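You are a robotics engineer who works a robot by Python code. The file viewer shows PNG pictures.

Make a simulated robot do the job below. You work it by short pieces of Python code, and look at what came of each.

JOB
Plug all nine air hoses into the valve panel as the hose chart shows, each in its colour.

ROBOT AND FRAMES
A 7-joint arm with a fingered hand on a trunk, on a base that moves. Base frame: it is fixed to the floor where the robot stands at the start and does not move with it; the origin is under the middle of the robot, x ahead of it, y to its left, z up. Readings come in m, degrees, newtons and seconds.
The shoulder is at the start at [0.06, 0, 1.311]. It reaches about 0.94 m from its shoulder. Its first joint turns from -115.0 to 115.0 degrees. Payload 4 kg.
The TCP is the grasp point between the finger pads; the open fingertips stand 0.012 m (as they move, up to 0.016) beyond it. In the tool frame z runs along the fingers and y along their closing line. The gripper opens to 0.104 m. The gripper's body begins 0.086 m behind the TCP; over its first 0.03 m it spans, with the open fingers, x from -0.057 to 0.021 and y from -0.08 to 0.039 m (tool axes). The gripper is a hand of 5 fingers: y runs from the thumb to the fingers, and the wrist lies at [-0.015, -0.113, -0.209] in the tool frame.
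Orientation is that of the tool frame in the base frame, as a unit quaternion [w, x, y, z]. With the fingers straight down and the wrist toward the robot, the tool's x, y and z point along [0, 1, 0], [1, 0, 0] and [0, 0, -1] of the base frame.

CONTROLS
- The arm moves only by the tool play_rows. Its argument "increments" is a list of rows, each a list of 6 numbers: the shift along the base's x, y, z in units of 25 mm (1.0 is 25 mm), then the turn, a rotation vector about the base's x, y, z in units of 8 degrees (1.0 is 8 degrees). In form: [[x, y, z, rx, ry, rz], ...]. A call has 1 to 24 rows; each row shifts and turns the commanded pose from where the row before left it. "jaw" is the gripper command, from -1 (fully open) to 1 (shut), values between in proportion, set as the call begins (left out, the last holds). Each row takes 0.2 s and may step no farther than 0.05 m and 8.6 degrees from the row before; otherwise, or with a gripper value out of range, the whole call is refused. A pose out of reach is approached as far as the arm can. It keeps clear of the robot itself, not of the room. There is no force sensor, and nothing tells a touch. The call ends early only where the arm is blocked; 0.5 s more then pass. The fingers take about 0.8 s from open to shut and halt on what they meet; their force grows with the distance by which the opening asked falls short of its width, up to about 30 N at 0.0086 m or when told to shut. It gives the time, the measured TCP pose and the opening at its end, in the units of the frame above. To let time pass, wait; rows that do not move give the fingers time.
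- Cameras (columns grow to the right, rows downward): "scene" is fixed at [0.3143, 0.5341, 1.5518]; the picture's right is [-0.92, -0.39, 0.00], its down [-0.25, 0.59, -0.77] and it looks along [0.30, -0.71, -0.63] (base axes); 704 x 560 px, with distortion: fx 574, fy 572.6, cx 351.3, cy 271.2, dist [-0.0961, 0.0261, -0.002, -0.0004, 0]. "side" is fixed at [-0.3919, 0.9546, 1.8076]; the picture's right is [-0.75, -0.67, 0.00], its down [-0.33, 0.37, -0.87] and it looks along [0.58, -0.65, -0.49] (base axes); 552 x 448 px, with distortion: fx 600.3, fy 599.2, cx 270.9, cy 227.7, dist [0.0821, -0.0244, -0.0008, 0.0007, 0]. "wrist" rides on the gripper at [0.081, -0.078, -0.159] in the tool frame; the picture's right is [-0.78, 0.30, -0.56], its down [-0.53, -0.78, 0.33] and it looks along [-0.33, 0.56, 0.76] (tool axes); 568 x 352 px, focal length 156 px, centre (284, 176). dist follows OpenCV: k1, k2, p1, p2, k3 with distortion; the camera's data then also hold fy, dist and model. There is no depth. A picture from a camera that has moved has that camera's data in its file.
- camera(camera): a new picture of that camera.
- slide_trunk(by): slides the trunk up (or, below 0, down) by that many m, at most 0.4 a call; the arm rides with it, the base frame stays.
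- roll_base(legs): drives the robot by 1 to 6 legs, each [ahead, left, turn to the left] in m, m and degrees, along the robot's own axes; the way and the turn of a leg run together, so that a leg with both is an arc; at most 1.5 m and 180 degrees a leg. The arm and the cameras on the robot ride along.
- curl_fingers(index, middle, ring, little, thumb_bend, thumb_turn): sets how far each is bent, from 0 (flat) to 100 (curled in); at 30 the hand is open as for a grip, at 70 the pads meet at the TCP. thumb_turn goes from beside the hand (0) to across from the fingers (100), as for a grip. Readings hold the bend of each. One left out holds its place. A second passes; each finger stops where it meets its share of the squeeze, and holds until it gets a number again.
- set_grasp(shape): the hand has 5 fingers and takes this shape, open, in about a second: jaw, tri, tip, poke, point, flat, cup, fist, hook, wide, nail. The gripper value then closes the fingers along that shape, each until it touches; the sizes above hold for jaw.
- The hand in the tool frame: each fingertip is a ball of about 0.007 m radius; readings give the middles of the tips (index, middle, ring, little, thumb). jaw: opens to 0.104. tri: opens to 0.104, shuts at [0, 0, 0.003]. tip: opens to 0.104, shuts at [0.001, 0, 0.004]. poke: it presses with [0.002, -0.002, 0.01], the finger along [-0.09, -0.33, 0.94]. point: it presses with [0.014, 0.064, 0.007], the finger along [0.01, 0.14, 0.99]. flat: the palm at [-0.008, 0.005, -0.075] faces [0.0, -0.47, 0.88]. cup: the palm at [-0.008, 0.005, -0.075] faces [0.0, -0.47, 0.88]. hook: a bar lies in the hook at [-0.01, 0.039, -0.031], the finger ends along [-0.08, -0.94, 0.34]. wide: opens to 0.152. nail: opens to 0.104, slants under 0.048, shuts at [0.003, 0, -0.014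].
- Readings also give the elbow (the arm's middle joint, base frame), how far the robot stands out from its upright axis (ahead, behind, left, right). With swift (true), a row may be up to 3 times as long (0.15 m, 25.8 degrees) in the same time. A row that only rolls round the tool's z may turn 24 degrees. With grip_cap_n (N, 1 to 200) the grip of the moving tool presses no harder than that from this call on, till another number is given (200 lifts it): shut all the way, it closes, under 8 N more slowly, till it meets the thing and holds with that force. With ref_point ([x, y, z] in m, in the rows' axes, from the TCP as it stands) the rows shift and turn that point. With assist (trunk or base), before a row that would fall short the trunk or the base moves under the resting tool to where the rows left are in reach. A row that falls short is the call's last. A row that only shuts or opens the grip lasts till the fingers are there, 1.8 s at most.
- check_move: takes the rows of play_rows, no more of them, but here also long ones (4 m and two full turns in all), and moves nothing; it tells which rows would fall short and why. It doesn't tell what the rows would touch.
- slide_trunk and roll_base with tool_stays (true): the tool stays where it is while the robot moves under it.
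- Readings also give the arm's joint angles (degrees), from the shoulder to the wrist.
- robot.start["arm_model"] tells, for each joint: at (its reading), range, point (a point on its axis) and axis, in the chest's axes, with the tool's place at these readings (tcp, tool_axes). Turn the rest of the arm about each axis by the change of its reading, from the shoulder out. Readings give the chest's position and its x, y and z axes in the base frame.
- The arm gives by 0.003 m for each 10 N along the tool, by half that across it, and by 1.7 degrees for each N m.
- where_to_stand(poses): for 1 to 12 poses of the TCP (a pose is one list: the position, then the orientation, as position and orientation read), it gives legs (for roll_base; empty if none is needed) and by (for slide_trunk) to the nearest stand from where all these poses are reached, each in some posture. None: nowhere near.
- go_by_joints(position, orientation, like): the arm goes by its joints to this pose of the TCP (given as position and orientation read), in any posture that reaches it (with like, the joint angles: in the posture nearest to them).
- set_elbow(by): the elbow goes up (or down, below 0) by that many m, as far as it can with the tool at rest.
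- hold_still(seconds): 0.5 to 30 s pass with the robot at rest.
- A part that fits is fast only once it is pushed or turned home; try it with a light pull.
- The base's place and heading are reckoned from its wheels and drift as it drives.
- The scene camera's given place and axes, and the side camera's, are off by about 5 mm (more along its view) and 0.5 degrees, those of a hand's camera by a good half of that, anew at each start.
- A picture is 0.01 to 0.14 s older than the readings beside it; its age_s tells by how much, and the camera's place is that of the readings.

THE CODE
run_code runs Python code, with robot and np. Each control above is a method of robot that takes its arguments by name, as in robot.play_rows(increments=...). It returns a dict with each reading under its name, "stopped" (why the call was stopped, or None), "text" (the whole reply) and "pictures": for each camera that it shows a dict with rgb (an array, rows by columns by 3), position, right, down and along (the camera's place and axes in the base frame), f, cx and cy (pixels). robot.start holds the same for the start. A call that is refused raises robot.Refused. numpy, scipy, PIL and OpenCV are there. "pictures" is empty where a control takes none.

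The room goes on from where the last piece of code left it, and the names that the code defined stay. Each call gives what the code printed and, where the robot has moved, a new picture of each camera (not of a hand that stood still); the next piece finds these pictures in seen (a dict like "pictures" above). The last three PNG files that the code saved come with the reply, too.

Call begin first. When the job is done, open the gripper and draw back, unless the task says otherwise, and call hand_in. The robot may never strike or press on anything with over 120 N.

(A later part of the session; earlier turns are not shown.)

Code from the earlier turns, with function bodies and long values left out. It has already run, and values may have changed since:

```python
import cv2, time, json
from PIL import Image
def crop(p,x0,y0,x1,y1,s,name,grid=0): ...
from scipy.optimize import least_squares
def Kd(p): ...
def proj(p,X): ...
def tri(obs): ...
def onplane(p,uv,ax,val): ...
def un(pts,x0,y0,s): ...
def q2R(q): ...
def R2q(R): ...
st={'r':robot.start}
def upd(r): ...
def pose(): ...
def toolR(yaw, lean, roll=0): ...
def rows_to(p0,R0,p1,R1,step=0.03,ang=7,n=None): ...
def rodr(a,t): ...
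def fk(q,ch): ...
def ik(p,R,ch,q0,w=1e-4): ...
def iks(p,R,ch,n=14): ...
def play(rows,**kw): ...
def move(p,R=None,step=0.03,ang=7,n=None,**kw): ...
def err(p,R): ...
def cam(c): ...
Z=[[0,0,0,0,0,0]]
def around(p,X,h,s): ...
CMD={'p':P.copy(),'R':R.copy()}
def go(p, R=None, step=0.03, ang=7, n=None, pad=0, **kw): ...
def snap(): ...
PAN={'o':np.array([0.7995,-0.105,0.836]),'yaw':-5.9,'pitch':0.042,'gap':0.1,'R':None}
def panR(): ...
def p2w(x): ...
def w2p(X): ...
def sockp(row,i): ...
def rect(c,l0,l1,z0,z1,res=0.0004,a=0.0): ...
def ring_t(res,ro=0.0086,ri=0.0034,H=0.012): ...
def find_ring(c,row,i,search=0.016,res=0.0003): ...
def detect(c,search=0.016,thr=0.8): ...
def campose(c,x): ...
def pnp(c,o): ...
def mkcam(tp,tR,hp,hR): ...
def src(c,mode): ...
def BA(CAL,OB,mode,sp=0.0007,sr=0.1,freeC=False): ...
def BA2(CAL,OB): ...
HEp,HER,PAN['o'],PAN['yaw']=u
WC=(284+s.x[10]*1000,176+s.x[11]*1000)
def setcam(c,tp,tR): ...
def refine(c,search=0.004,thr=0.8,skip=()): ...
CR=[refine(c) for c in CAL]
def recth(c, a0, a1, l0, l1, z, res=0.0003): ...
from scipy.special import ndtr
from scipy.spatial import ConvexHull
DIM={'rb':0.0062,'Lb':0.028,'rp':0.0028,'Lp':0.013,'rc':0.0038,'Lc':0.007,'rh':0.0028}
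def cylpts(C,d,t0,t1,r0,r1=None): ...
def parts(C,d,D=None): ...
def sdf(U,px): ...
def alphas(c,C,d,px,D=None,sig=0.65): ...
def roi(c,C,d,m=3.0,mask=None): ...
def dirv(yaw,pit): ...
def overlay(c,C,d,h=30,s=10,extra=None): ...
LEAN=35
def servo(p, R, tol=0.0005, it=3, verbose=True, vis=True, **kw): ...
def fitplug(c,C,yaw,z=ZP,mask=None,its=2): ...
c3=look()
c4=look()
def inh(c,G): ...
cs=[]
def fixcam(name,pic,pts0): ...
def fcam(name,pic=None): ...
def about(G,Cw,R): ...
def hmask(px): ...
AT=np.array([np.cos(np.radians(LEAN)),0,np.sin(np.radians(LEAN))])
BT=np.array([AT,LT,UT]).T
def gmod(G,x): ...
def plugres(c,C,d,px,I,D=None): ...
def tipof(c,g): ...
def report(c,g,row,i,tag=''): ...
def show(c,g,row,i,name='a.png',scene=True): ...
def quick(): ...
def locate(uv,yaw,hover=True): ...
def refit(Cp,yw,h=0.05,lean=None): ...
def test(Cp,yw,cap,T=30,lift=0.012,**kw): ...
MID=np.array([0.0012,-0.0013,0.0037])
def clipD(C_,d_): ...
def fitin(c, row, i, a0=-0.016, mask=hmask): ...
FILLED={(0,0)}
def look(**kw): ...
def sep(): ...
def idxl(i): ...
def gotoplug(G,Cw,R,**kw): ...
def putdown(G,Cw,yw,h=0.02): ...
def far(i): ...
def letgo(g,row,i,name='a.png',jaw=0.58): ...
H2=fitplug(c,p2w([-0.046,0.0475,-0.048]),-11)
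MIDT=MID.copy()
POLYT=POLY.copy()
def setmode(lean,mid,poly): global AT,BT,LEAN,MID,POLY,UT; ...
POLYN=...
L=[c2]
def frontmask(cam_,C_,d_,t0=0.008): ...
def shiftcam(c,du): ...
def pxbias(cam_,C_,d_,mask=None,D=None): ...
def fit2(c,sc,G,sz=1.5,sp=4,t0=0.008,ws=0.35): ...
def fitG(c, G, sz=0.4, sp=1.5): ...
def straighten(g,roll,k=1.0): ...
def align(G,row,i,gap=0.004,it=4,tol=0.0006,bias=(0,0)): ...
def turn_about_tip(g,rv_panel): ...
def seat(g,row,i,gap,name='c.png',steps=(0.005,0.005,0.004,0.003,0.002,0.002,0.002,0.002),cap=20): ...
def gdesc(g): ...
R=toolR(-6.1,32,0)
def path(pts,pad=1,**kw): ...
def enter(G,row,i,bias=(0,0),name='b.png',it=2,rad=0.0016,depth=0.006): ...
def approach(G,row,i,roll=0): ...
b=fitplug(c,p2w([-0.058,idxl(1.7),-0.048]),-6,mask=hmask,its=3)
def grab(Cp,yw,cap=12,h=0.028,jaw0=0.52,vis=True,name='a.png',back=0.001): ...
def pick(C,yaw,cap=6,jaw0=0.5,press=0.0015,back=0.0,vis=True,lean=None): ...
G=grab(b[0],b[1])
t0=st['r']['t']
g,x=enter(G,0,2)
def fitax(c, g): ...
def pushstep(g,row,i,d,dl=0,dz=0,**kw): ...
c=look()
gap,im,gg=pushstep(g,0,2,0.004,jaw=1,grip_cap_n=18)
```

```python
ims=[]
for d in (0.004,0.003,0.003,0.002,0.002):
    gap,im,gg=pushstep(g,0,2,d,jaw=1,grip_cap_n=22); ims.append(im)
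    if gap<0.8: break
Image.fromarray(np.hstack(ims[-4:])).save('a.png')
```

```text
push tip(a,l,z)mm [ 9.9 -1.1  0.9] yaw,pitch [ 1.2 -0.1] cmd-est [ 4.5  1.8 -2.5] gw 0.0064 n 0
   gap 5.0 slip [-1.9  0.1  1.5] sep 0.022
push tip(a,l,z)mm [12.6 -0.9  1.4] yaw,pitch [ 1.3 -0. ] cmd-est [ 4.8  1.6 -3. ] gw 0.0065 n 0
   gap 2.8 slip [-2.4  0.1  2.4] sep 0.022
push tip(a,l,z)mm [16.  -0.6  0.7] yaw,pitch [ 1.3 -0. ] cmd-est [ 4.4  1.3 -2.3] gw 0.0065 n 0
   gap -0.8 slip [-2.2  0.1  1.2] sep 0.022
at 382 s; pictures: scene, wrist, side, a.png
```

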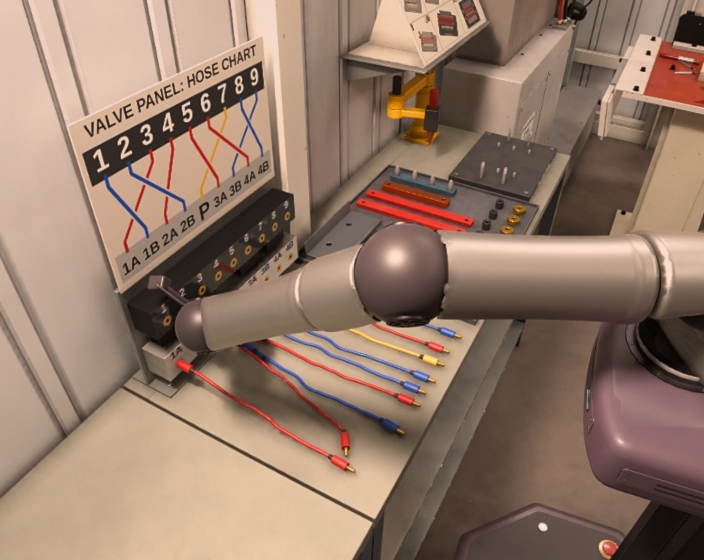

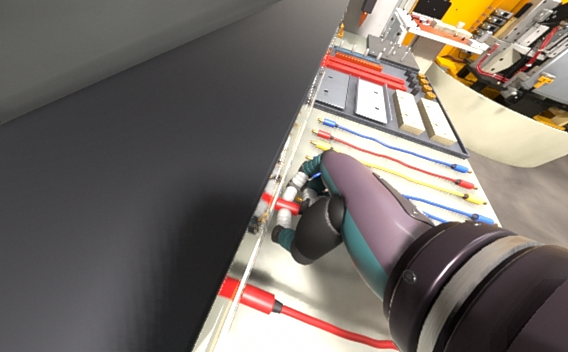

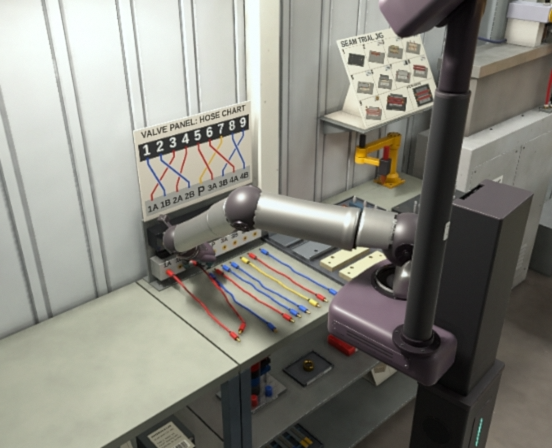

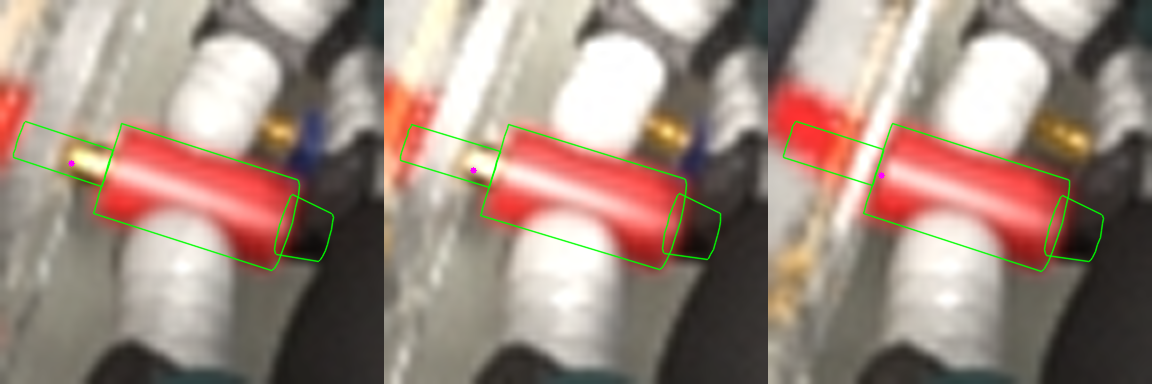

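```python
def letgo(g,row,i,name='a.png',jaw=0.55,out=(-0.012,0,0.03)):
    ims=[]
    gap,im,gg=pushstep(g,row,i,0.002); ims.append(im)
    go(CMD['p']+panR()@[-0.008,0,0],step=0.003)
    gap,im,gg=pushstep(g,row,i,-0.005,jaw=1,grip_cap_n=14); ims.append(im)
    go(CMD['p']+panR()@[0.003,0,0])
    play(Z*2,jaw=jaw)
    FILLED.add((row,i))
    go(CMD['p']+panR()@np.array(out)*0.5,step=0.006)
    go(CMD['p']+panR()@np.array(out)*0.5+panR()@[-0.015,0,0],step=0.01,pad=1)
    c=look(); x,m=fitin(c,row,i,-0.0135); print('   free: gap',np.round(x,1),c['n']); ims.append(overlay(c,*m,h=24,s=8))
    Image.fromarray(np.hstack(ims)).save(name); return x[0]
letgo(g,0,2)
```

```text
push tip(a,l,z)mm [16.3 -0.   1.3] yaw,pitch [ 1.2 -0.1] cmd-est [ 6.1  0.7 -2.9] gw 0.0066 n 0
   gap -0.5 slip [-2.8 -0.1  1.6] sep 0.022
push tip(a,l,z)mm [11.1 -0.9  0.3] yaw,pitch [ 1.5 -0. ] cmd-est [-1.6  1.7 -1.9] gw 0.0064 n 0
   gap -0.6 slip [ 2.5  1.3 -3.2] sep 0.0238
   free: gap [-0.1 -0.3 -0.8] 2
at 390 s; pictures: scene, wrist, side, a.png
```

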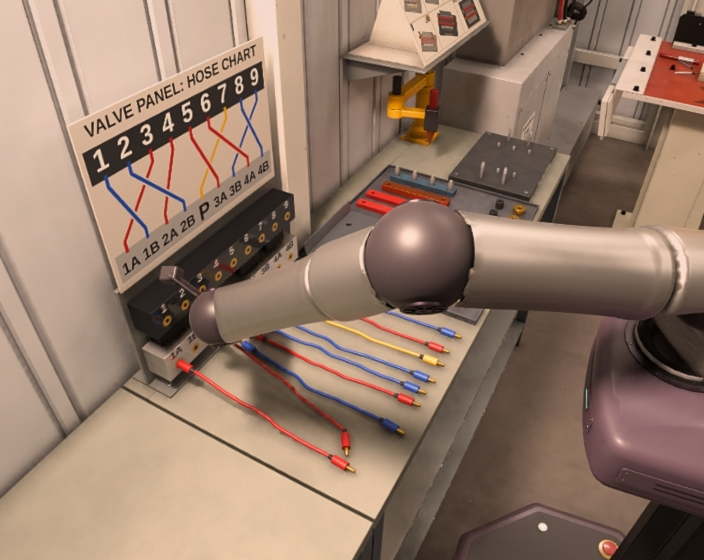

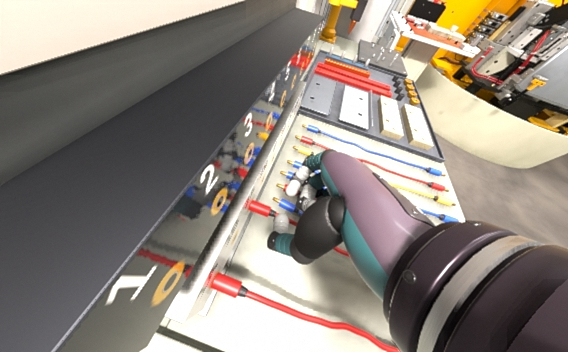

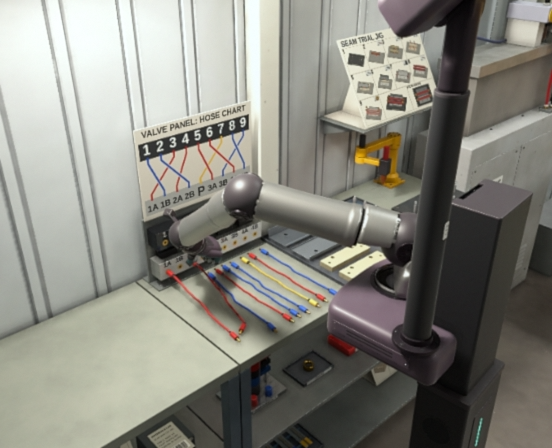

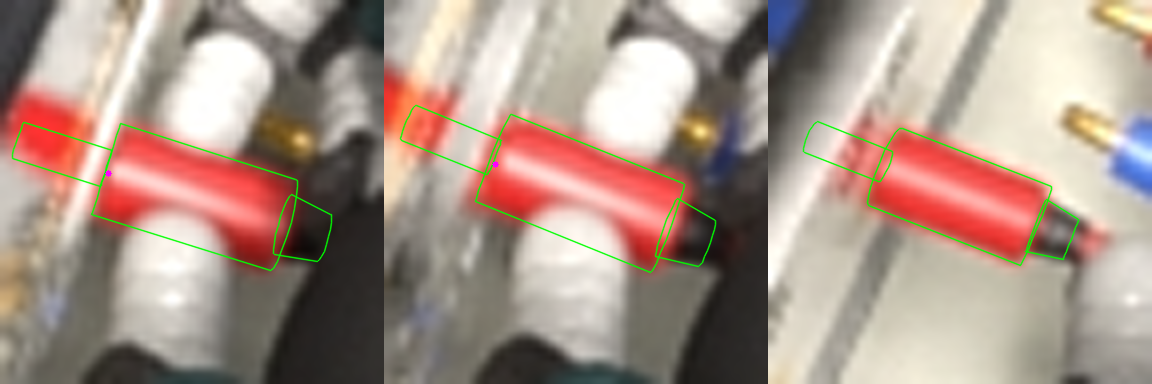

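```python
MIDN=MID.copy()
def nailmode():
    upd(robot.set_grasp(shape='nail')); setmode(26,MIDN,POLYN); play(Z*2,jaw=0.52)
def tipmode():
    upd(robot.set_grasp(shape='tip')); setmode(35,MIDT,POLYT); play(Z*2,jaw=0.57)
go(p2w([-0.11,idxl(2.9),0.07]),toolR(-10,35),pad=1)
tipmode()
go(p2w([-0.07,idxl(2.9),0.02])-CMD['R']@MID,pad=1)
c=look(); b=fitplug(c,H2[0],H2[1],mask=hmask); print(b,w2p(b[0]))
Image.fromarray(overlay(c,b[0],dirv(b[1],0),h=50,s=8)).save('b.png')
```

```text
(array([ 0.7659, -0.056 ,  0.7877]), np.float64(-14.126859362657097), np.float64(0.8350282421727154)) [-0.047   0.0452 -0.0483]
at 395 s; pictures: scene, wrist, side, b.png
```

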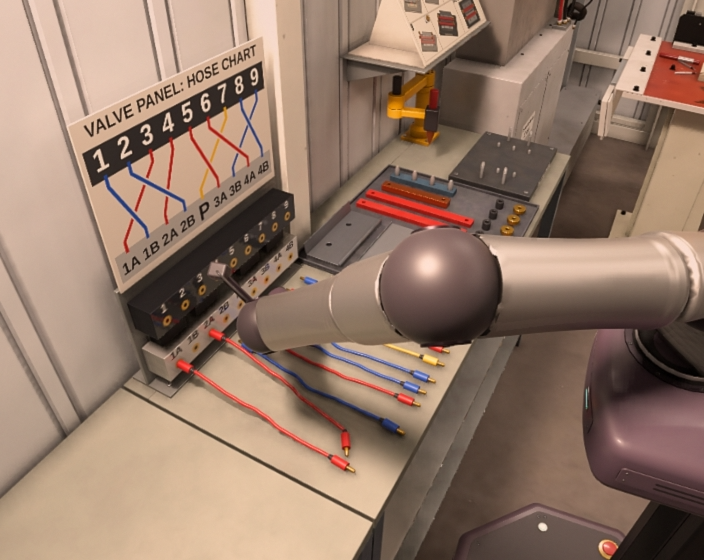

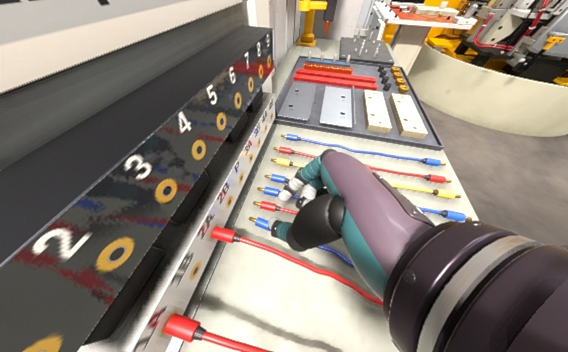

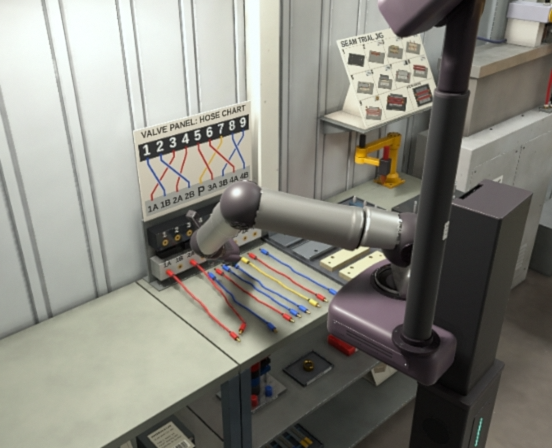

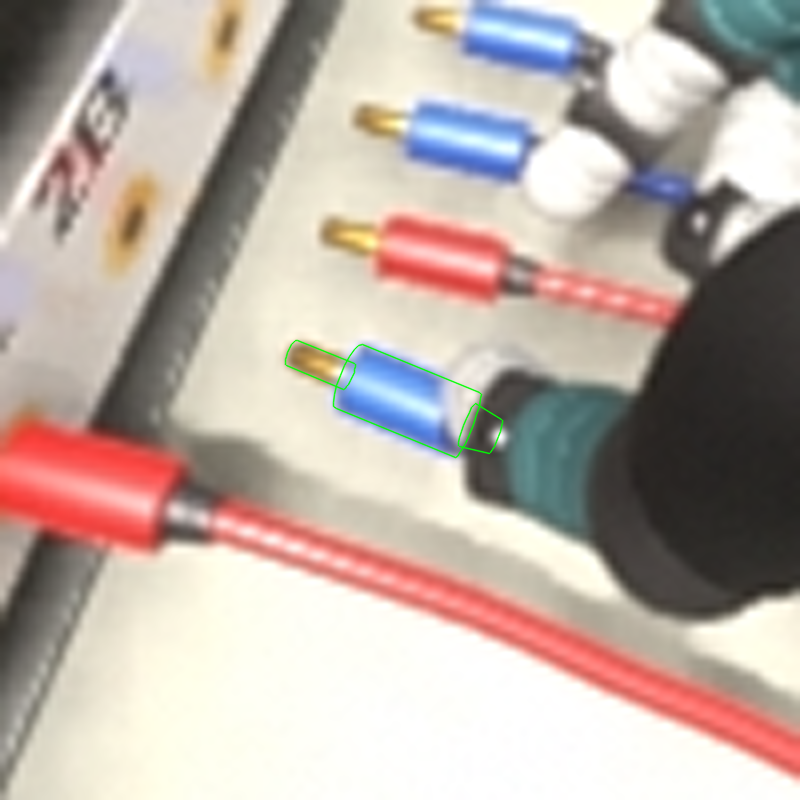

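```python
G=grab(b[0],b[1],jaw0=0.62,h=0.03); t0=st['r']['t']
R=toolR(PAN['yaw'],LEAN)
gotoplug(G,p2w([-0.048,0.045,0.024]),R,step=0.02)
gotoplug(G,p2w([-0.045,idxl(1),0.024]),R,step=0.025)
approach(G,0,1)
g,x=enter(G,0,1); print(st['r']['t']-t0)
```

```text
refit [-0.4 -0.6  0. ] 1.0 0.74
 pick err [0.8 1.8 0.5]
 at bench: mid-plug mm [-1.1 -0.5  2.2] cmd-est [ 0.3  2.3 -3.2]
 closed [0.0084 0.0095 0.0048] [ 0.0004 -0.0121  0.0025] plug-MID (f,l,u) [ 0.9 -0.7 -2.3]
 lifted: sep 0.0084 fit [ 3.4 -0.4  0.  22.5  0. ]
align tip(a,l,z)mm [-5.5  2.1  0.8] yaw,pitch [ 5.6 -0.1] cmd-est [ 0.4  1.6 -1.9] gw 0.0 n 5
entered tip(a,l,z)mm [ 5.5  1.  -0.8] yaw,pitch [ 5.6 -0.1] cmd-est [ 0.9  1.2 -0.8] gw 0.0 n 6
   gap,lat,yaw [ 7.6 -0.6  2.8] sep -0.002 lens [-0.05   0.198  0.179]
8.899999999999977
at 413 s; pictures: scene, wrist, side, a.png, b.png
```

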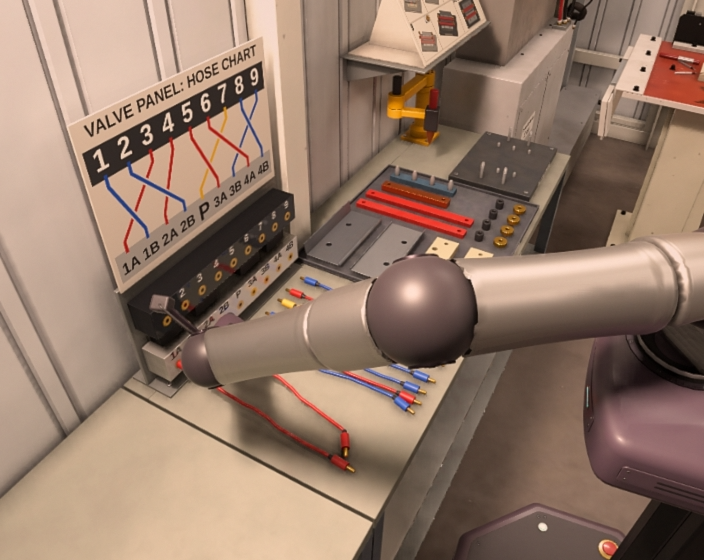

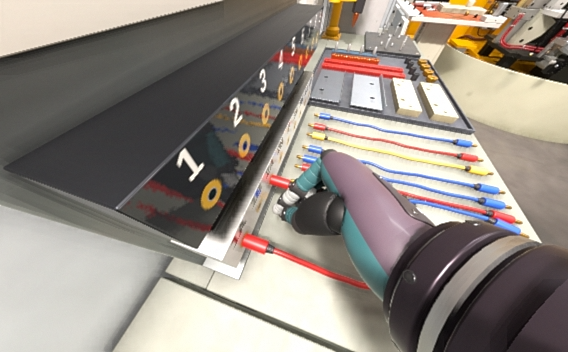

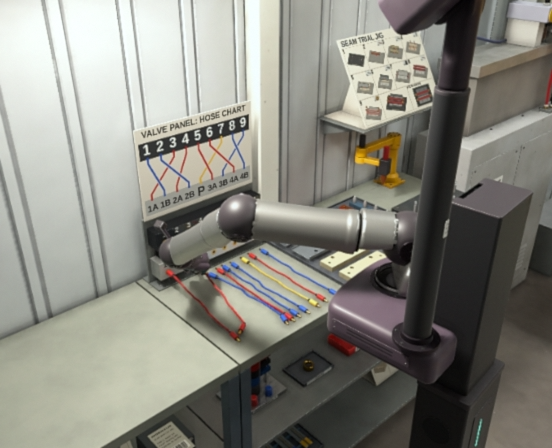

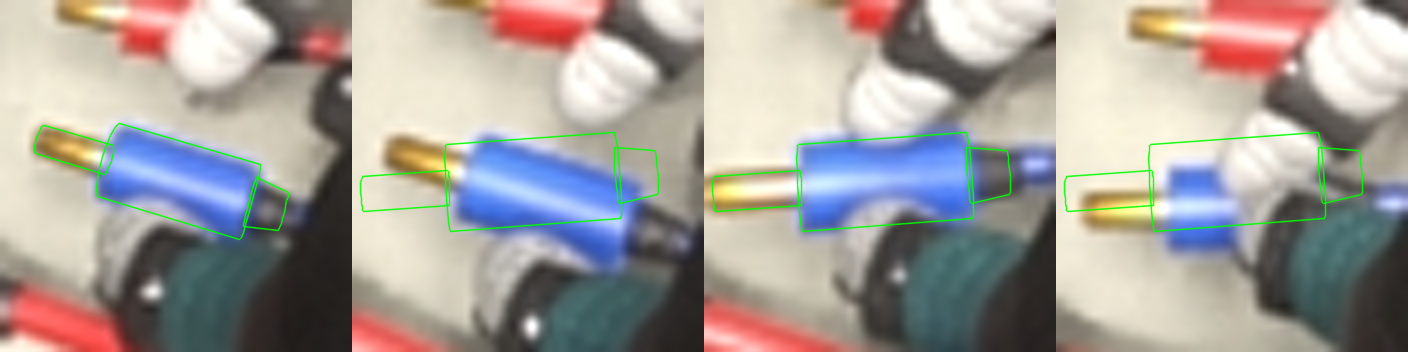

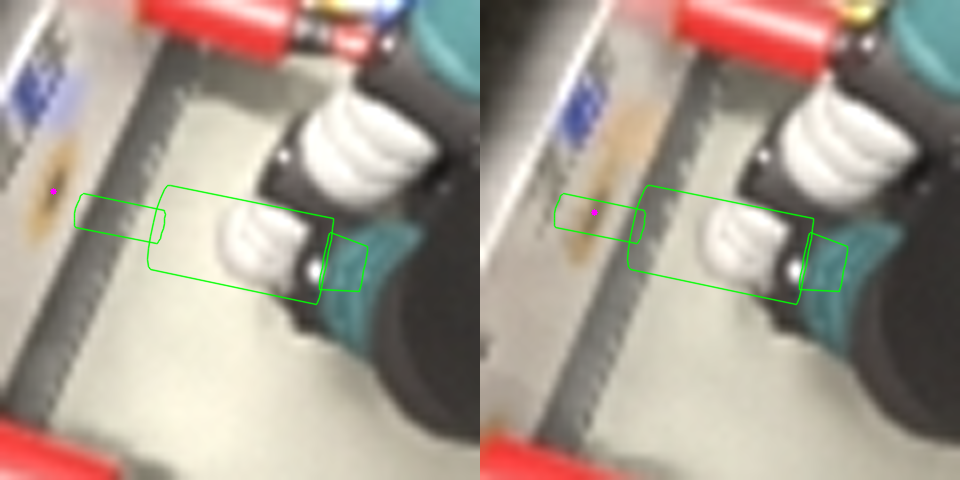

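```python
print(st['r']['fingertips'])
go(CMD['p']+panR()@[-0.015,0,0.005],step=0.01)
go(CMD['p']+panR()@[-0.03,0,0.04],step=0.015,jaw=0.5)
def survey(name='b.png',box=(130,250,480,510),s=3.5):
    go(p2w([-0.13,-0.2,0.13]),toolR(-6,30,25),pad=1)
    sc=fcam('scene'); Image.fromarray(topview(sc)).save(name); return sc
def topview(sc,res=0.0005,a0=0.01,a1=-0.42,l0=0.26,l1=-0.24):
    im=recth(sc,a0,a1,l0,l1,-0.0483,res).copy()
    for i in range(9):
        X=int((l0-idxl(i))/res); cv2.line(im,(X,0),(X,14),(0,255,0),1); cv2.putText(im,str(i),(X+3,14),0,0.5,(0,255,0),1)
    for a in np.arange(-0.05,a1,-0.05):
        Y=int((a0-a)/res); cv2.line(im,(0,Y),(10,Y),(0,255,0),1); cv2.putText(im,'%.2f'%a,(12,Y+4),0,0.45,(0,255,0),1)
    return im
def tv2w(x,y,res=0.0005,a0=0.01,l0=0.26): return p2w([a0-y*res,l0-x*res,-0.0483])
sc=survey(); print(st['r']['fingertips'])
```

```text
[[0.0029, -0.002, 0.0017], [-0.0095, -0.0039, -0.048], [-0.0249, -0.0084, -0.0562], [-0.0357, -0.0083, -0.0622], [-0.008, 0.0, 0.0008]]
[[-0.0006, 0.0191, 0.0046], [-0.0095, -0.0039, -0.048], [-0.0249, -0.0084, -0.0562], [-0.0357, -0.0083, -0.0622], [-0.0002, -0.0203, 0.0031]]
at 421 s; pictures: scene, wrist, side, b.png
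```

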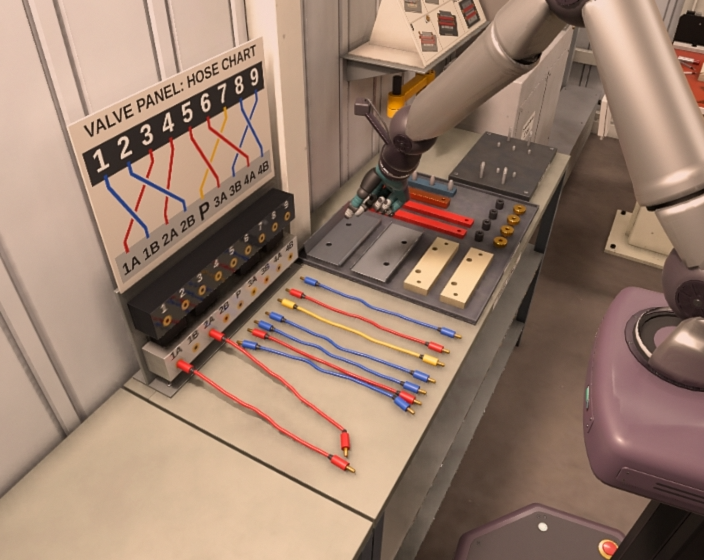

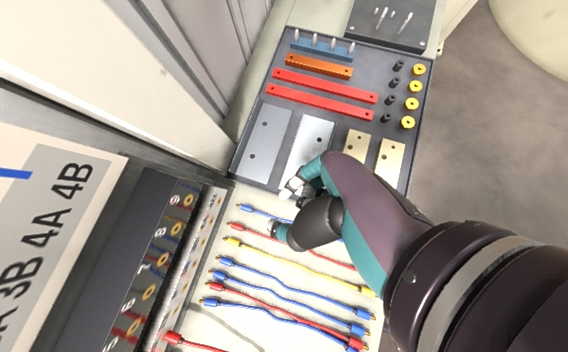

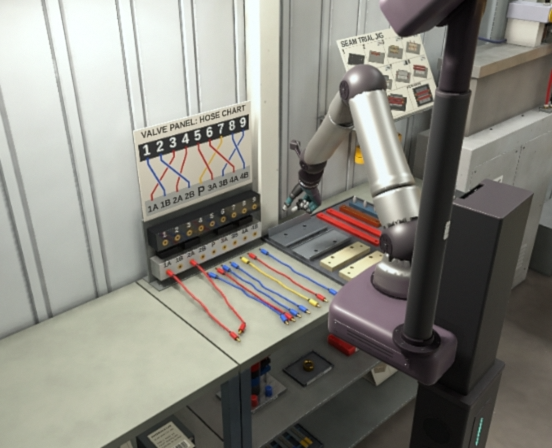

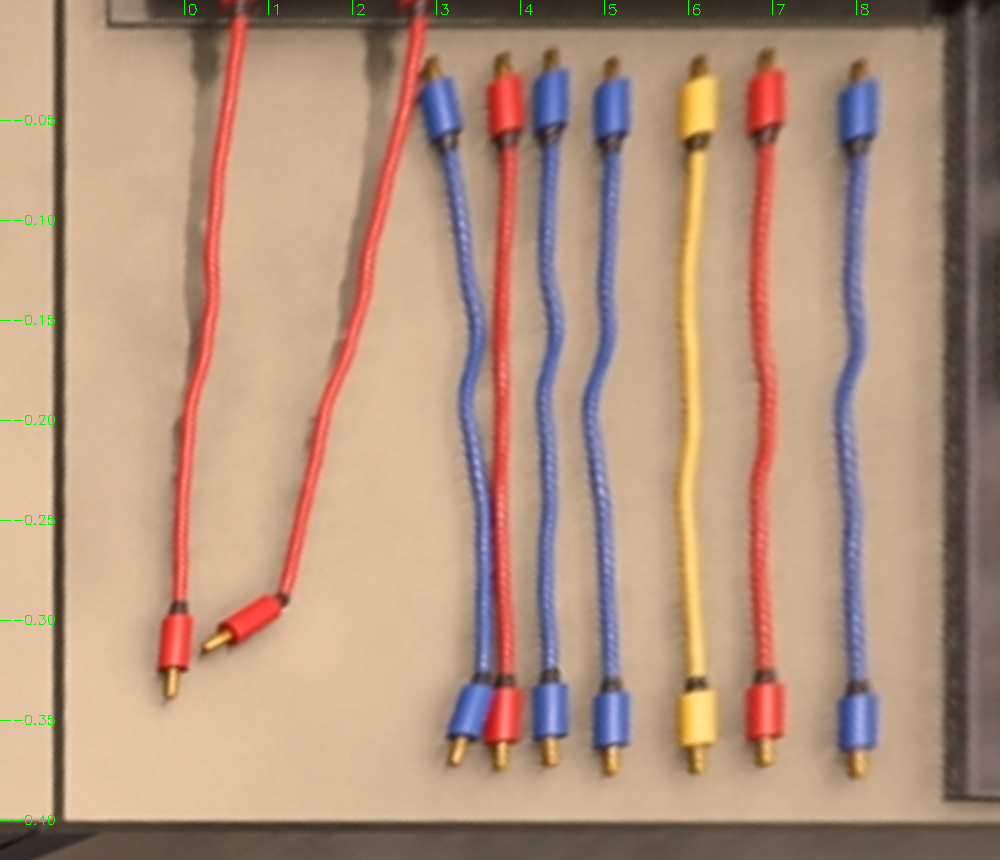

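```python
def sweep(a,l0,l1,jaw=0.8,yaw=None,via=0.045):
    R=toolR(PAN['yaw'] if yaw is None else yaw,LEAN)
    T=lambda l,h:p2w([a,l,-0.0483+h])-R@MID
    go(T(l0,via),R,jaw=jaw); go(T(l0,0.016),R,step=0.012,pad=1)
    c=look(); e=T(l0,0.016)-c['ep']
    go(T(l0,0.003)+e,R,step=0.005)
    go(T(l1,0.003)+e,R,step=0.004,pad=1)
    go(T(l1-np.sign(l1-l0)*0.002,0.003)+e,R)
    go(T(l1-np.sign(l1-l0)*0.002,0.03)+e,R,step=0.01)
    print('sep',sep())
def grab(Cp,yw,cap=12,h=0.028,jaw0=0.52,vis=True,name='a.png',back=0.001,side=0.0):
    R=toolR(yw,LEAN); d=dirv(yw,0); l=np.cross([0,0,1],d)
    go(Cp-d*0.002+l*0.009+[0,0,h]-R@MID,R,jaw=jaw0,pad=1)
    c=look() if vis else quick(); b=fitplug(c,Cp,yw,mask=hmask); print(' refit',np.round((b[0]-Cp)*1000,1),round(b[1]-yw,1),round(b[2],2))
    G,c0,c1=pick(b[0]+l*side,b[1],cap=cap,press=0.0,jaw0=jaw0,vis=vis,back=back)
    G0=G; G,x=fitG(c1,G); ok=abs(x[3])<8 and sep()>0.019 and abs(c1['tips'][0][0]-c1['tips'][4][0])<0.0045
    ims=[overlay(c,b[0],dirv(b[1],0),h=22,s=8),overlay(c0,*inh(c0,G0),h=22,s=8),overlay(c1,*inh(c1,G),h=22,s=8)]
    if ok:
        go(CMD['p']+[0,0,0.015],step=0.006); ok=sep()>0.019
    print(' lifted' if ok else ' BAD GRIP','sep',round(sep(),4),'fit',np.round(x,1))
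    Image.fromarray(np.hstack(ims)).save(name)
    if not ok:
        play(Z*2,jaw=jaw0); go(CMD['p']+[0,0,0.025],step=0.01); raise RuntimeError('bad grip')
    return G
def held():
    if sep()<0.018: raise RuntimeError('plug lost')
print(w2p(tv2w(457,180)))
go(p2w([-0.09,idxl(3.2),0.05]),toolR(-6,35))
sweep(-0.078,0.0325,0.0325+0.016)
go(p2w([-0.055,idxl(2.75)+0.008,-0.015])-CMD['R']@MID,pad=1,jaw=0.6)
c=look(); Image.fromarray(recth(c,0.0,-0.12,0.12,-0.04,-0.0483,0.0002)).save('a.png')
```

```text
[-0.08    0.0315 -0.0483]
sep 0.0248
at 432 s; pictures: scene, wrist, side, a.png
```

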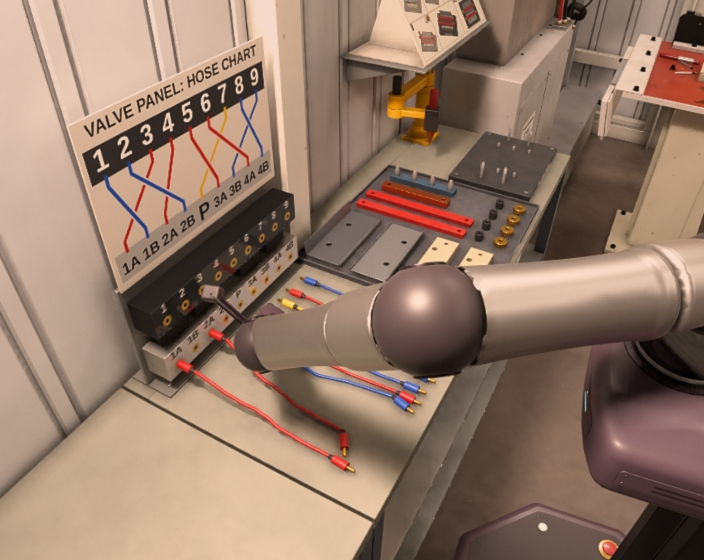

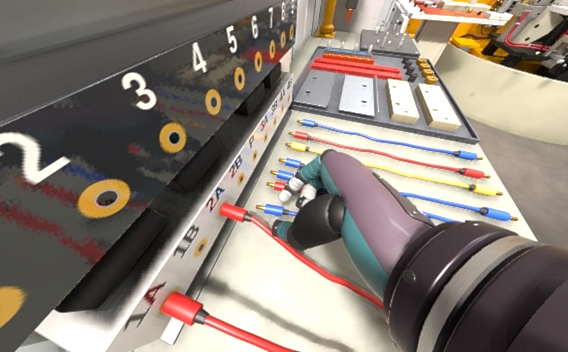

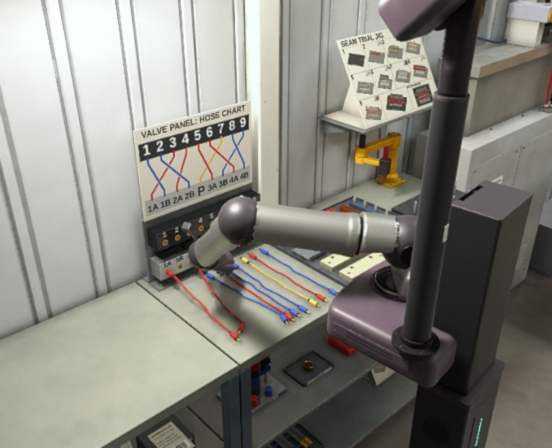

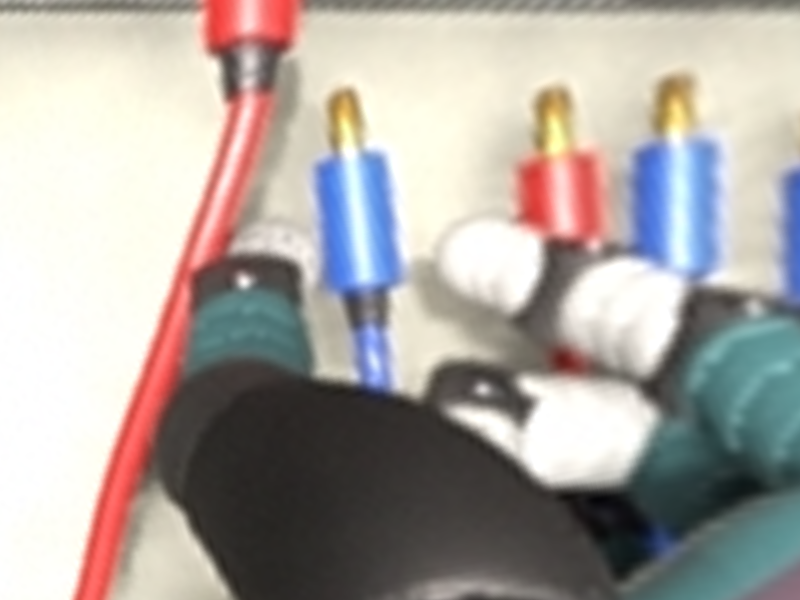

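```python
G=grab(p2w([-0.0445,0.0484,-0.0483]),0,jaw0=0.6,h=0.03); t0=st['r']['t']
R=toolR(PAN['yaw'],LEAN)
gotoplug(G,p2w([-0.046,0.047,0.024]),R,step=0.02); held()
gotoplug(G,p2w([-0.044,idxl(1),0.024]),R,step=0.025); held()
approach(G,0,1); held()
g,x=enter(G,0,1); print(st['r']['t']-t0)
```

```text
refit [ 0.5  0.  -0. ] 1.0 0.92
 pick err [-0.3  1.3  0. ]
 at bench: mid-plug mm [-2.2  1.   2.2] cmd-est [ 1.8  1.2 -2.3]
 closed [0.0024 0.0094 0.0038] [ 0.0027 -0.0125  0.0022] plug-MID (f,l,u) [ 2.3 -2.1 -1.8]
 lifted sep 0.0232 fit [0.2 2.2 0.  3.3 0. ]
align tip(a,l,z)mm [-7.2 -2.2 -0.2] yaw,pitch [ 0.9 -0.4] cmd-est [ 1.3  1.8 -1.1] gw 0.008 n 7
align tip(a,l,z)mm [-2.5  0.7 -0.1] yaw,pitch [ 0.6 -0.4] cmd-est [ 0.2  1.3 -0.9] gw 0.0085 n 6
entered tip(a,l,z)mm [ 2.4 -0.9 -0.5] yaw,pitch [ 0.5 -0.4] cmd-est [ 3.9  2.4 -0.5] gw 0.0076 n 6
   gap,lat,yaw [13.6  0.3  3.5] sep 0.0211 lens [-0.05   0.198  0.179]
10.600000000000023
at 449 s; pictures: scene, wrist, side, a.png, b.png
```

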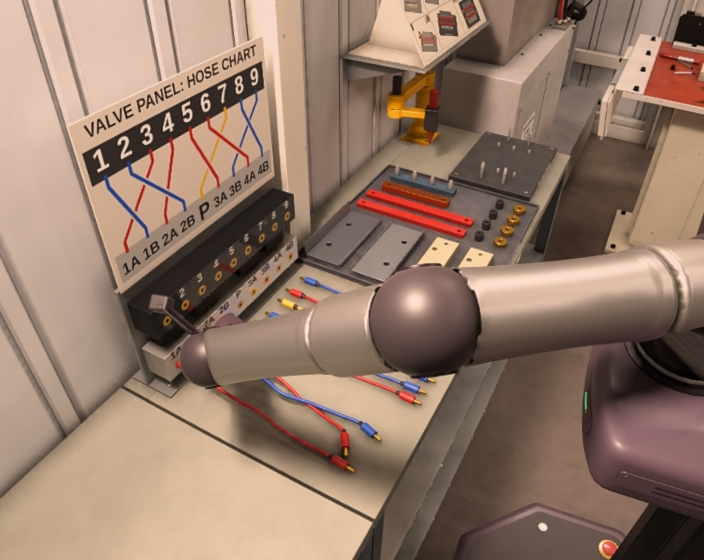

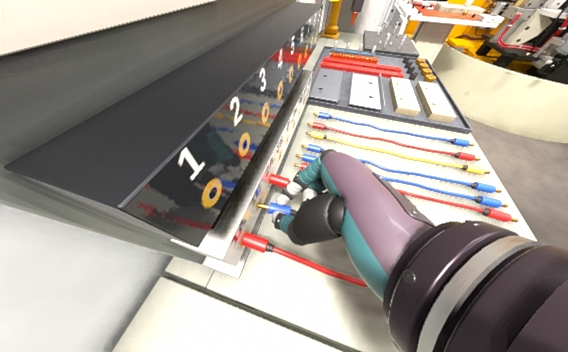

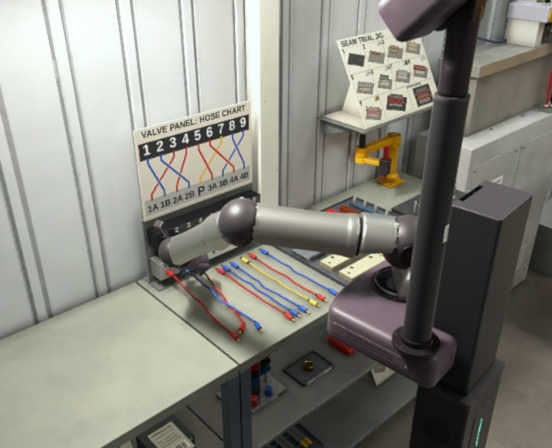

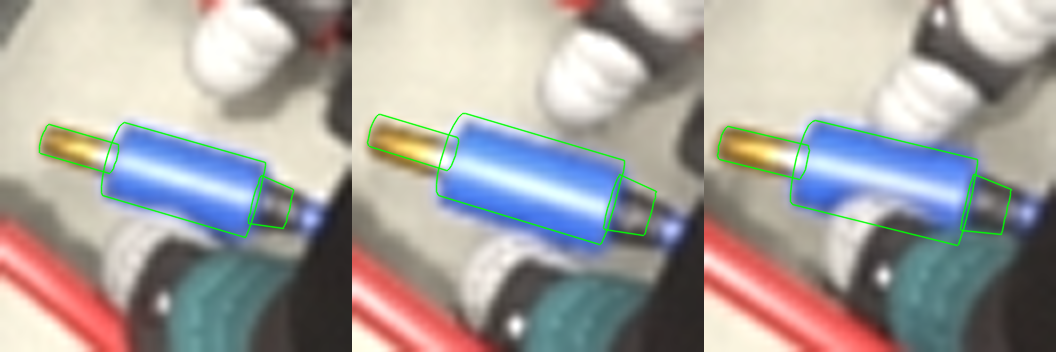

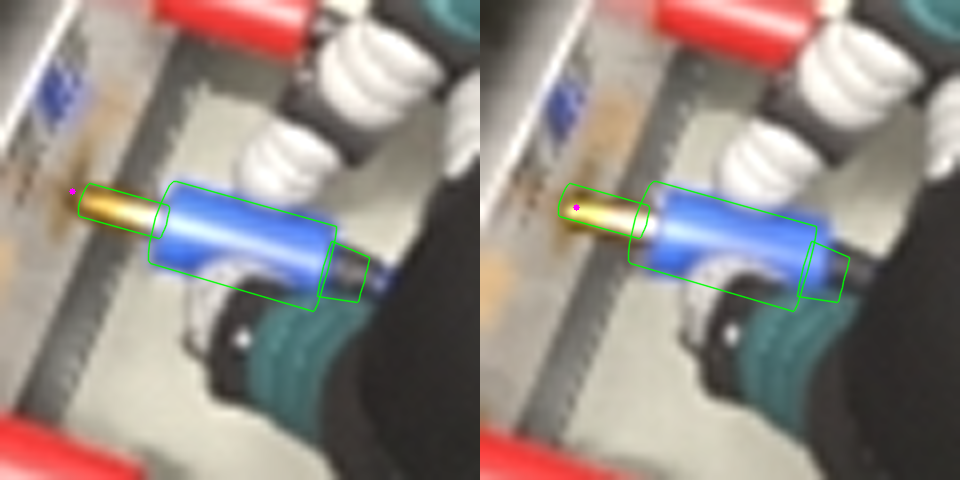

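```python
print(st['r']['fingertips'][0],st['r']['fingertips'][4])
P0=CMD['p']+panR()@[-0.006,0.001,0.0025]
go(CMD['p']+panR()@[-0.009,0,0],step=0.005)
go(P0+panR()@[-0.002,0,0],pad=0); held()
c=look(); g,x=fitG(c,g); print(x,sep()); report(c,g,0,1); im0=show(c,g,0,1,None,False)
t=w2p(tipof(c,g))-sockp(0,1)
P0=CMD['p']+panR()@(np.array([0,0.001,0.0025])-t*[1,1,1])
path([P0+panR()@[a,0,0] for a in (0,0.0015,0.003,0.0045)])
c=look(); report(c,g,0,1); gap,x,gg=fitax(c,g); print(gap,x,sep())
Image.fromarray(np.hstack([im0,show(c,gg,0,1,None,False)])).save('a.png')
```

```text
[0.0014, 0.01, 0.0044] [-0.0017, -0.0111, 0.0025]
[ 0.7795 -0.0098  0.     -7.2199  0.    ] 0.0235
 tip(a,l,z)mm [-2.9 -1.5  2.9] yaw,pitch [-6.5 -0.3] cmd-est [ 1.7  0.8 -1.3] gw 0.0074 n 5
 tip(a,l,z)mm [3.  0.3 3.6] yaw,pitch [-6.6 -0.4] cmd-est [ 3.2  1.4 -2.5] gw 0.0079 n 6
8.068473885008691 [ 1.9497 -3.401  -3.6696] 0.0201
at 453 s; pictures: scene, wrist, side, a.png
```

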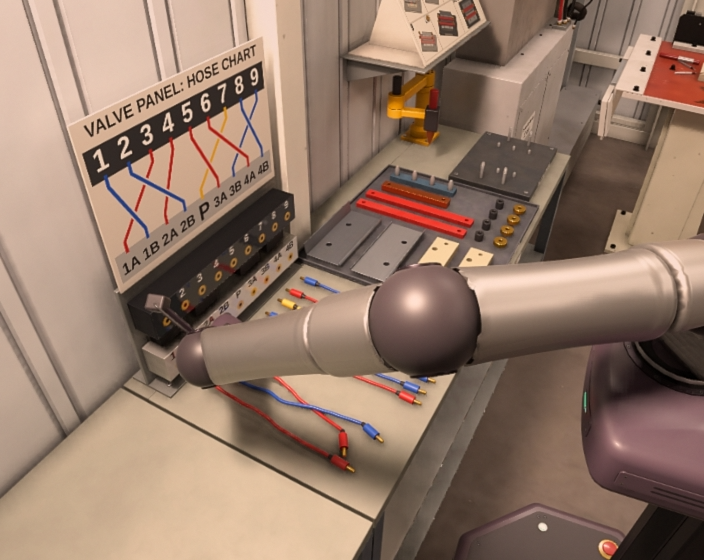

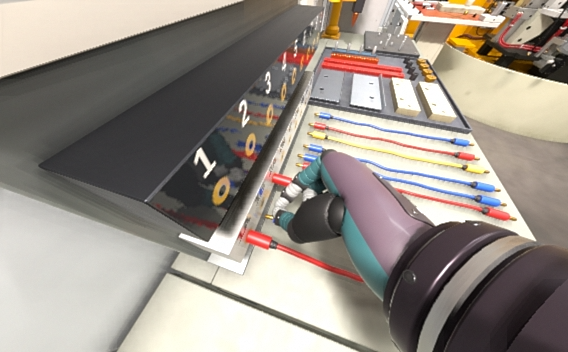

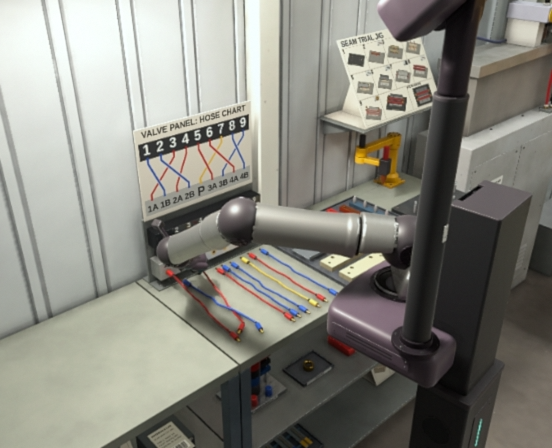

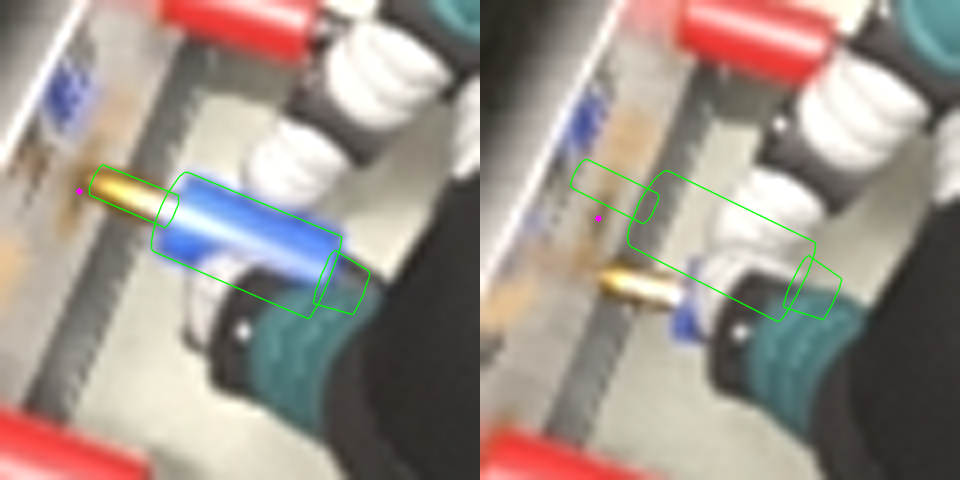

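```python
go(CMD['p']+panR()@[-0.012,0,0.004],step=0.008)
go(CMD['p']+panR()@[-0.025,0,0.035],step=0.015,jaw=0.6)
DIM['Lp']=0.0135
def disc(C_,d_,t,r):
    return cylpts(C_,d_,t,t+1e-5,r)
def plugres2(c,C_,d_,px,I,sig=0.62):
    P_=parts(C_,d_); al=[ndtr(-sdf(proj(c,q),px)/sig) for q in P_]
    t=(c['position']-C_)@d_; h=0.013
    def face(tt):
        U=proj(c,disc(C_,d_,tt,DIM['rb']))
        try: eq=ConvexHull(U,qhull_options='QJ').equations
        except Exception: return np.zeros(len(px))
        u0,u1=proj(c,np.array([C_+d_*tt,C_+d_*(tt+0.005)])); e=(u1-u0)/np.linalg.norm(u1-u0); n=np.array([-e[1],e[0]])
        R_=np.abs((U-u0)@n).max(); b=np.abs((U-u0)@e).max(); w=(px-u0)@n; s=(px-u0)@e
        hw=b*np.sqrt(np.clip(1-(w/R_)**2,0,1)); return (ndtr((hw-s)/sig)-ndtr((-hw-s)/sig))*ndtr((R_-np.abs(w))/sig)
    if t>h: pin=al[0]; body=al[1]*(1-pin); ff=face(h)*(1-pin)
    else:
        # the pin is cut off by the body's near rim
        body=al[1]; pin=np.minimum(al[0],1-body); ff=np.zeros(len(px))
    if t>-h: col=np.minimum(al[2],1-al[1]); rf=np.zeros(len(px))
    else: col=al[2]; body=body*(1-col); rf=face(-h)*(1-col)
    hose=np.minimum(al[3],1-al[2]); bg=np.clip(1-pin-body-col-hose,0,1)
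    u0,u1=proj(c,np.array([C_,C_+d_*0.01]));e=(u1-u0)/np.linalg.norm(u1-u0);L=np.linalg.norm(u1-u0)*1.3;s=(px-u0)@e/L;w=(px-u0)@np.array([-e[1],e[0]])/L*2
    wp=w*2.4; kn=np.linspace(-1,1,6)
    B=[body*np.clip(1-np.abs(np.clip(w,-1,1)-k)/0.4,0,1) for k in kn]
    A=np.stack(B+[pin,bg,col,hose, pin*wp,pin*wp*wp,pin*(s-1.5),body*s,body*s*s,ff,rf,bg*s,bg*w,bg*s*s],1)
    lam=np.r_[[1e-3]*10,[.1,.1,.1,.3,.3,1.0,1.0,.05,.05,.1]]
    co=np.linalg.solve(A.T@A+np.diag(lam),A.T@I)
    return (A@co-I).ravel()/8
def monopitch(c,C_,d_,mask=None,ps=np.arange(-16,21,4.)):
    # turn the plug toward the camera (which a single view hardly shows) and refit the rest
    v=c['position']-C_; v/=np.linalg.norm(v); n=np.cross(v,d_); n/=np.linalg.norm(n); up=np.cross(d_,n)
    px,I=roi(c,C_,d_,m=2.2,mask=mask)
    def mk(x,p):
        dd=d_*np.cos(np.radians(p))+up*np.sin(np.radians(p))+n*np.radians(x[2]); return C_+(d_*x[0]+n*x[1]+v*x[3])/1000,dd/np.linalg.norm(dd)
    s=None
    best=None
    for p0 in (-6,8):
        s=least_squares(lambda x:np.r_[plugres2(c,*mk(x,x[4]),px,I),x[3]/0.5],[0,0,0,0,p0],loss='soft_l1',f_scale=1.5,max_nfev=12,x_scale=[1,1,4,2,8])
        if best is None or s.cost<best.cost: best=s
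    return best.x,mk(best.x,best.x[4]),np.degrees(np.arcsin(v@d_))
t0=time.time();out=[]
for k in (1,2,3,4,5,6,7,8,9):
    for i in range(8):
        u=proj(CR[k],far(i))[0]; dist=np.linalg.norm(far(i)-CR[k]['position'])
        if 20<u[0]<262 and 20<u[1]<330 and dist<0.29:
            x,m,ang=monopitch(CR[k],far(i),dirv(-6,0)); out.append(x[4]); print(k,i,round(dist,3),round(ang),np.round(x,1))
print(np.mean(out),np.std(out),(time.time()-t0)/len(out))
```

```text
1 3 0.284 -16 [-0.2  0.3  0.   0.2  1.8]
1 4 0.281 -16 [-0.4  0.2  0.2  3.4 -0.5]
1 5 0.279 -15 [-0.5  0.1  0.2  3.9 -0.9]
1 6 0.284 -15 [-0.7  0.1 -0.5  0.7  3.4]
2 5 0.283 -31 [ 0.2  0.4  0.5 -0.2  2.6]
2 6 0.281 -32 [ 0.2  0.3  0.1 -0.2  5.7]
2 7 0.285 -32 [0.  0.1 0.3 0.2 3.4]
4 0 0.286 -29 [-0.2  0.2  0.6 -0.   1.1]
4 1 0.284 -29 [-0.4  0.1  0.3  0.   1.7]
4 2 0.29 -29 [-0.3  0.2  0.   0.  -1.8]
5 0 0.279 -18 [-0.  -0.1 -0.3  0.5  1.9]
5 1 0.288 -16 [-0.1  0.2 -0.3  0.4  2.6]
1.7645210607284074 1.9908222542844645 0.9323530594507853
at 455 s; pictures: scene, wrist, side
```

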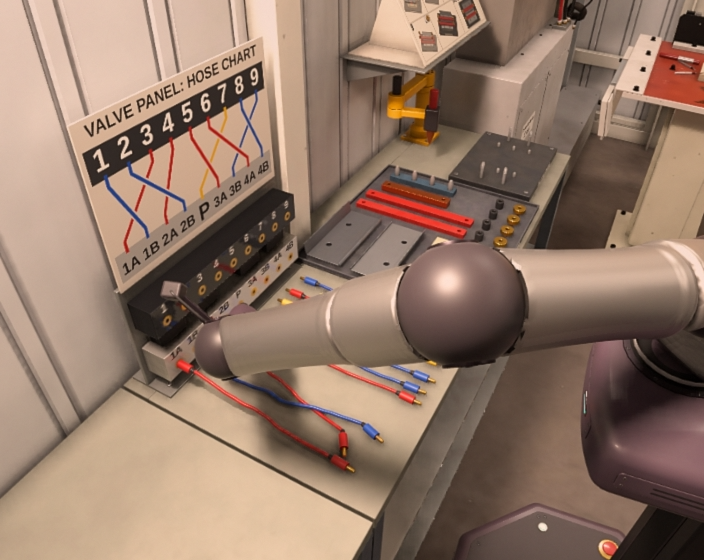

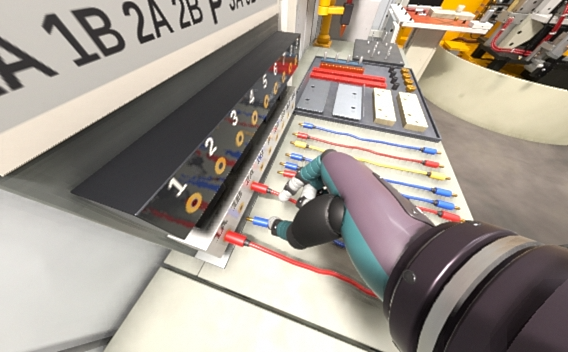

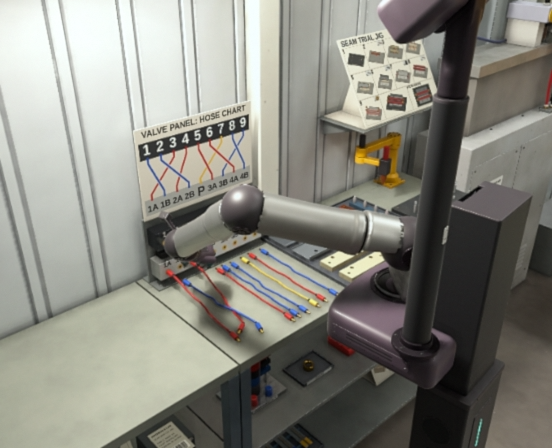

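```python
def nominalG(): return {'C':MID+BT@np.array([0.001,0,-0.0015]),'d':AT.copy()}
def heldpitch(c,G):
    g,_=fitG(c,G); x,m,ang=monopitch(c,*inh(c,g),mask=hmask)
    return x,{'C':c['eR'].T@(m[0]-c['ep']),'d':c['eR'].T@m[1]}
setmode(25,MIDN,POLYN)
for k in L: print('nail',round(k['t']),np.round(heldpitch(k,nominalG())[0],1))
setmode(35,MIDT,POLYT)
for nm,k in [('c3',c3),('c4',c4),('cs0',cs[0]),('cs2',cs[2])]: print('tip',nm,np.round(heldpitch(k,nominalG())[0],1))
# where the knuckles are in the nail shape (taking x = 0.002 in the tool frame)
ct=mkcam(np.zeros(3),np.eye(3),HEp,HER); ct['cx'],ct['cy']=WC
k=L[0]
for nm,uv in [('thumb IP',(275.5,237)),('index DIP',(293.5,183)),('thumb ball',(284,215)),('index ball',(289,196))]: print(nm,onplane(ct,np.array(uv,float),0,0.003))
crop(k,255,160,335,270,9,'a.png',10);
```

```text
nail 0 [-0.4 -0.1  0.2 -0.7 -4.1]
nail 5 [-0.4 -0.2  0.3 -1.  -2.6]
nail 11 [-0.  -0.2  0.1 -0.2  8.9]
nail 16 [ 0.3 -0.3  0.1 -2.3  9.9]
nail 22 [ 0.4 -0.2  1.8 -2.5  1.7]
nail 27 [ 0.6  0.1  0.6 -3.   8.1]
nail 33 [ 0.3 -0.1  1.3 -2.6  0.9]
nail 39 [ 0.2 -0.4  0.9 -4.5 12.2]
tip c3 [-0.6  0.1 -0.8  1.7 -4.1]
tip c4 [-0.1 -0.2  0.1  0.2 -1.7]
tip cs0 [-0.1 -0.1  0.1  0.8 -2.4]
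tip cs2 [-0.1 -0.2  0.1  0.7 -2.7]
thumb IP [ 0.003  -0.0366 -0.015 ]
index DIP [ 0.003   0.0301 -0.0156]
thumb ball [ 0.003  -0.0132 -0.0176]
index ball [ 0.003   0.0114 -0.0151]
at 455 s; pictures: a.png
```

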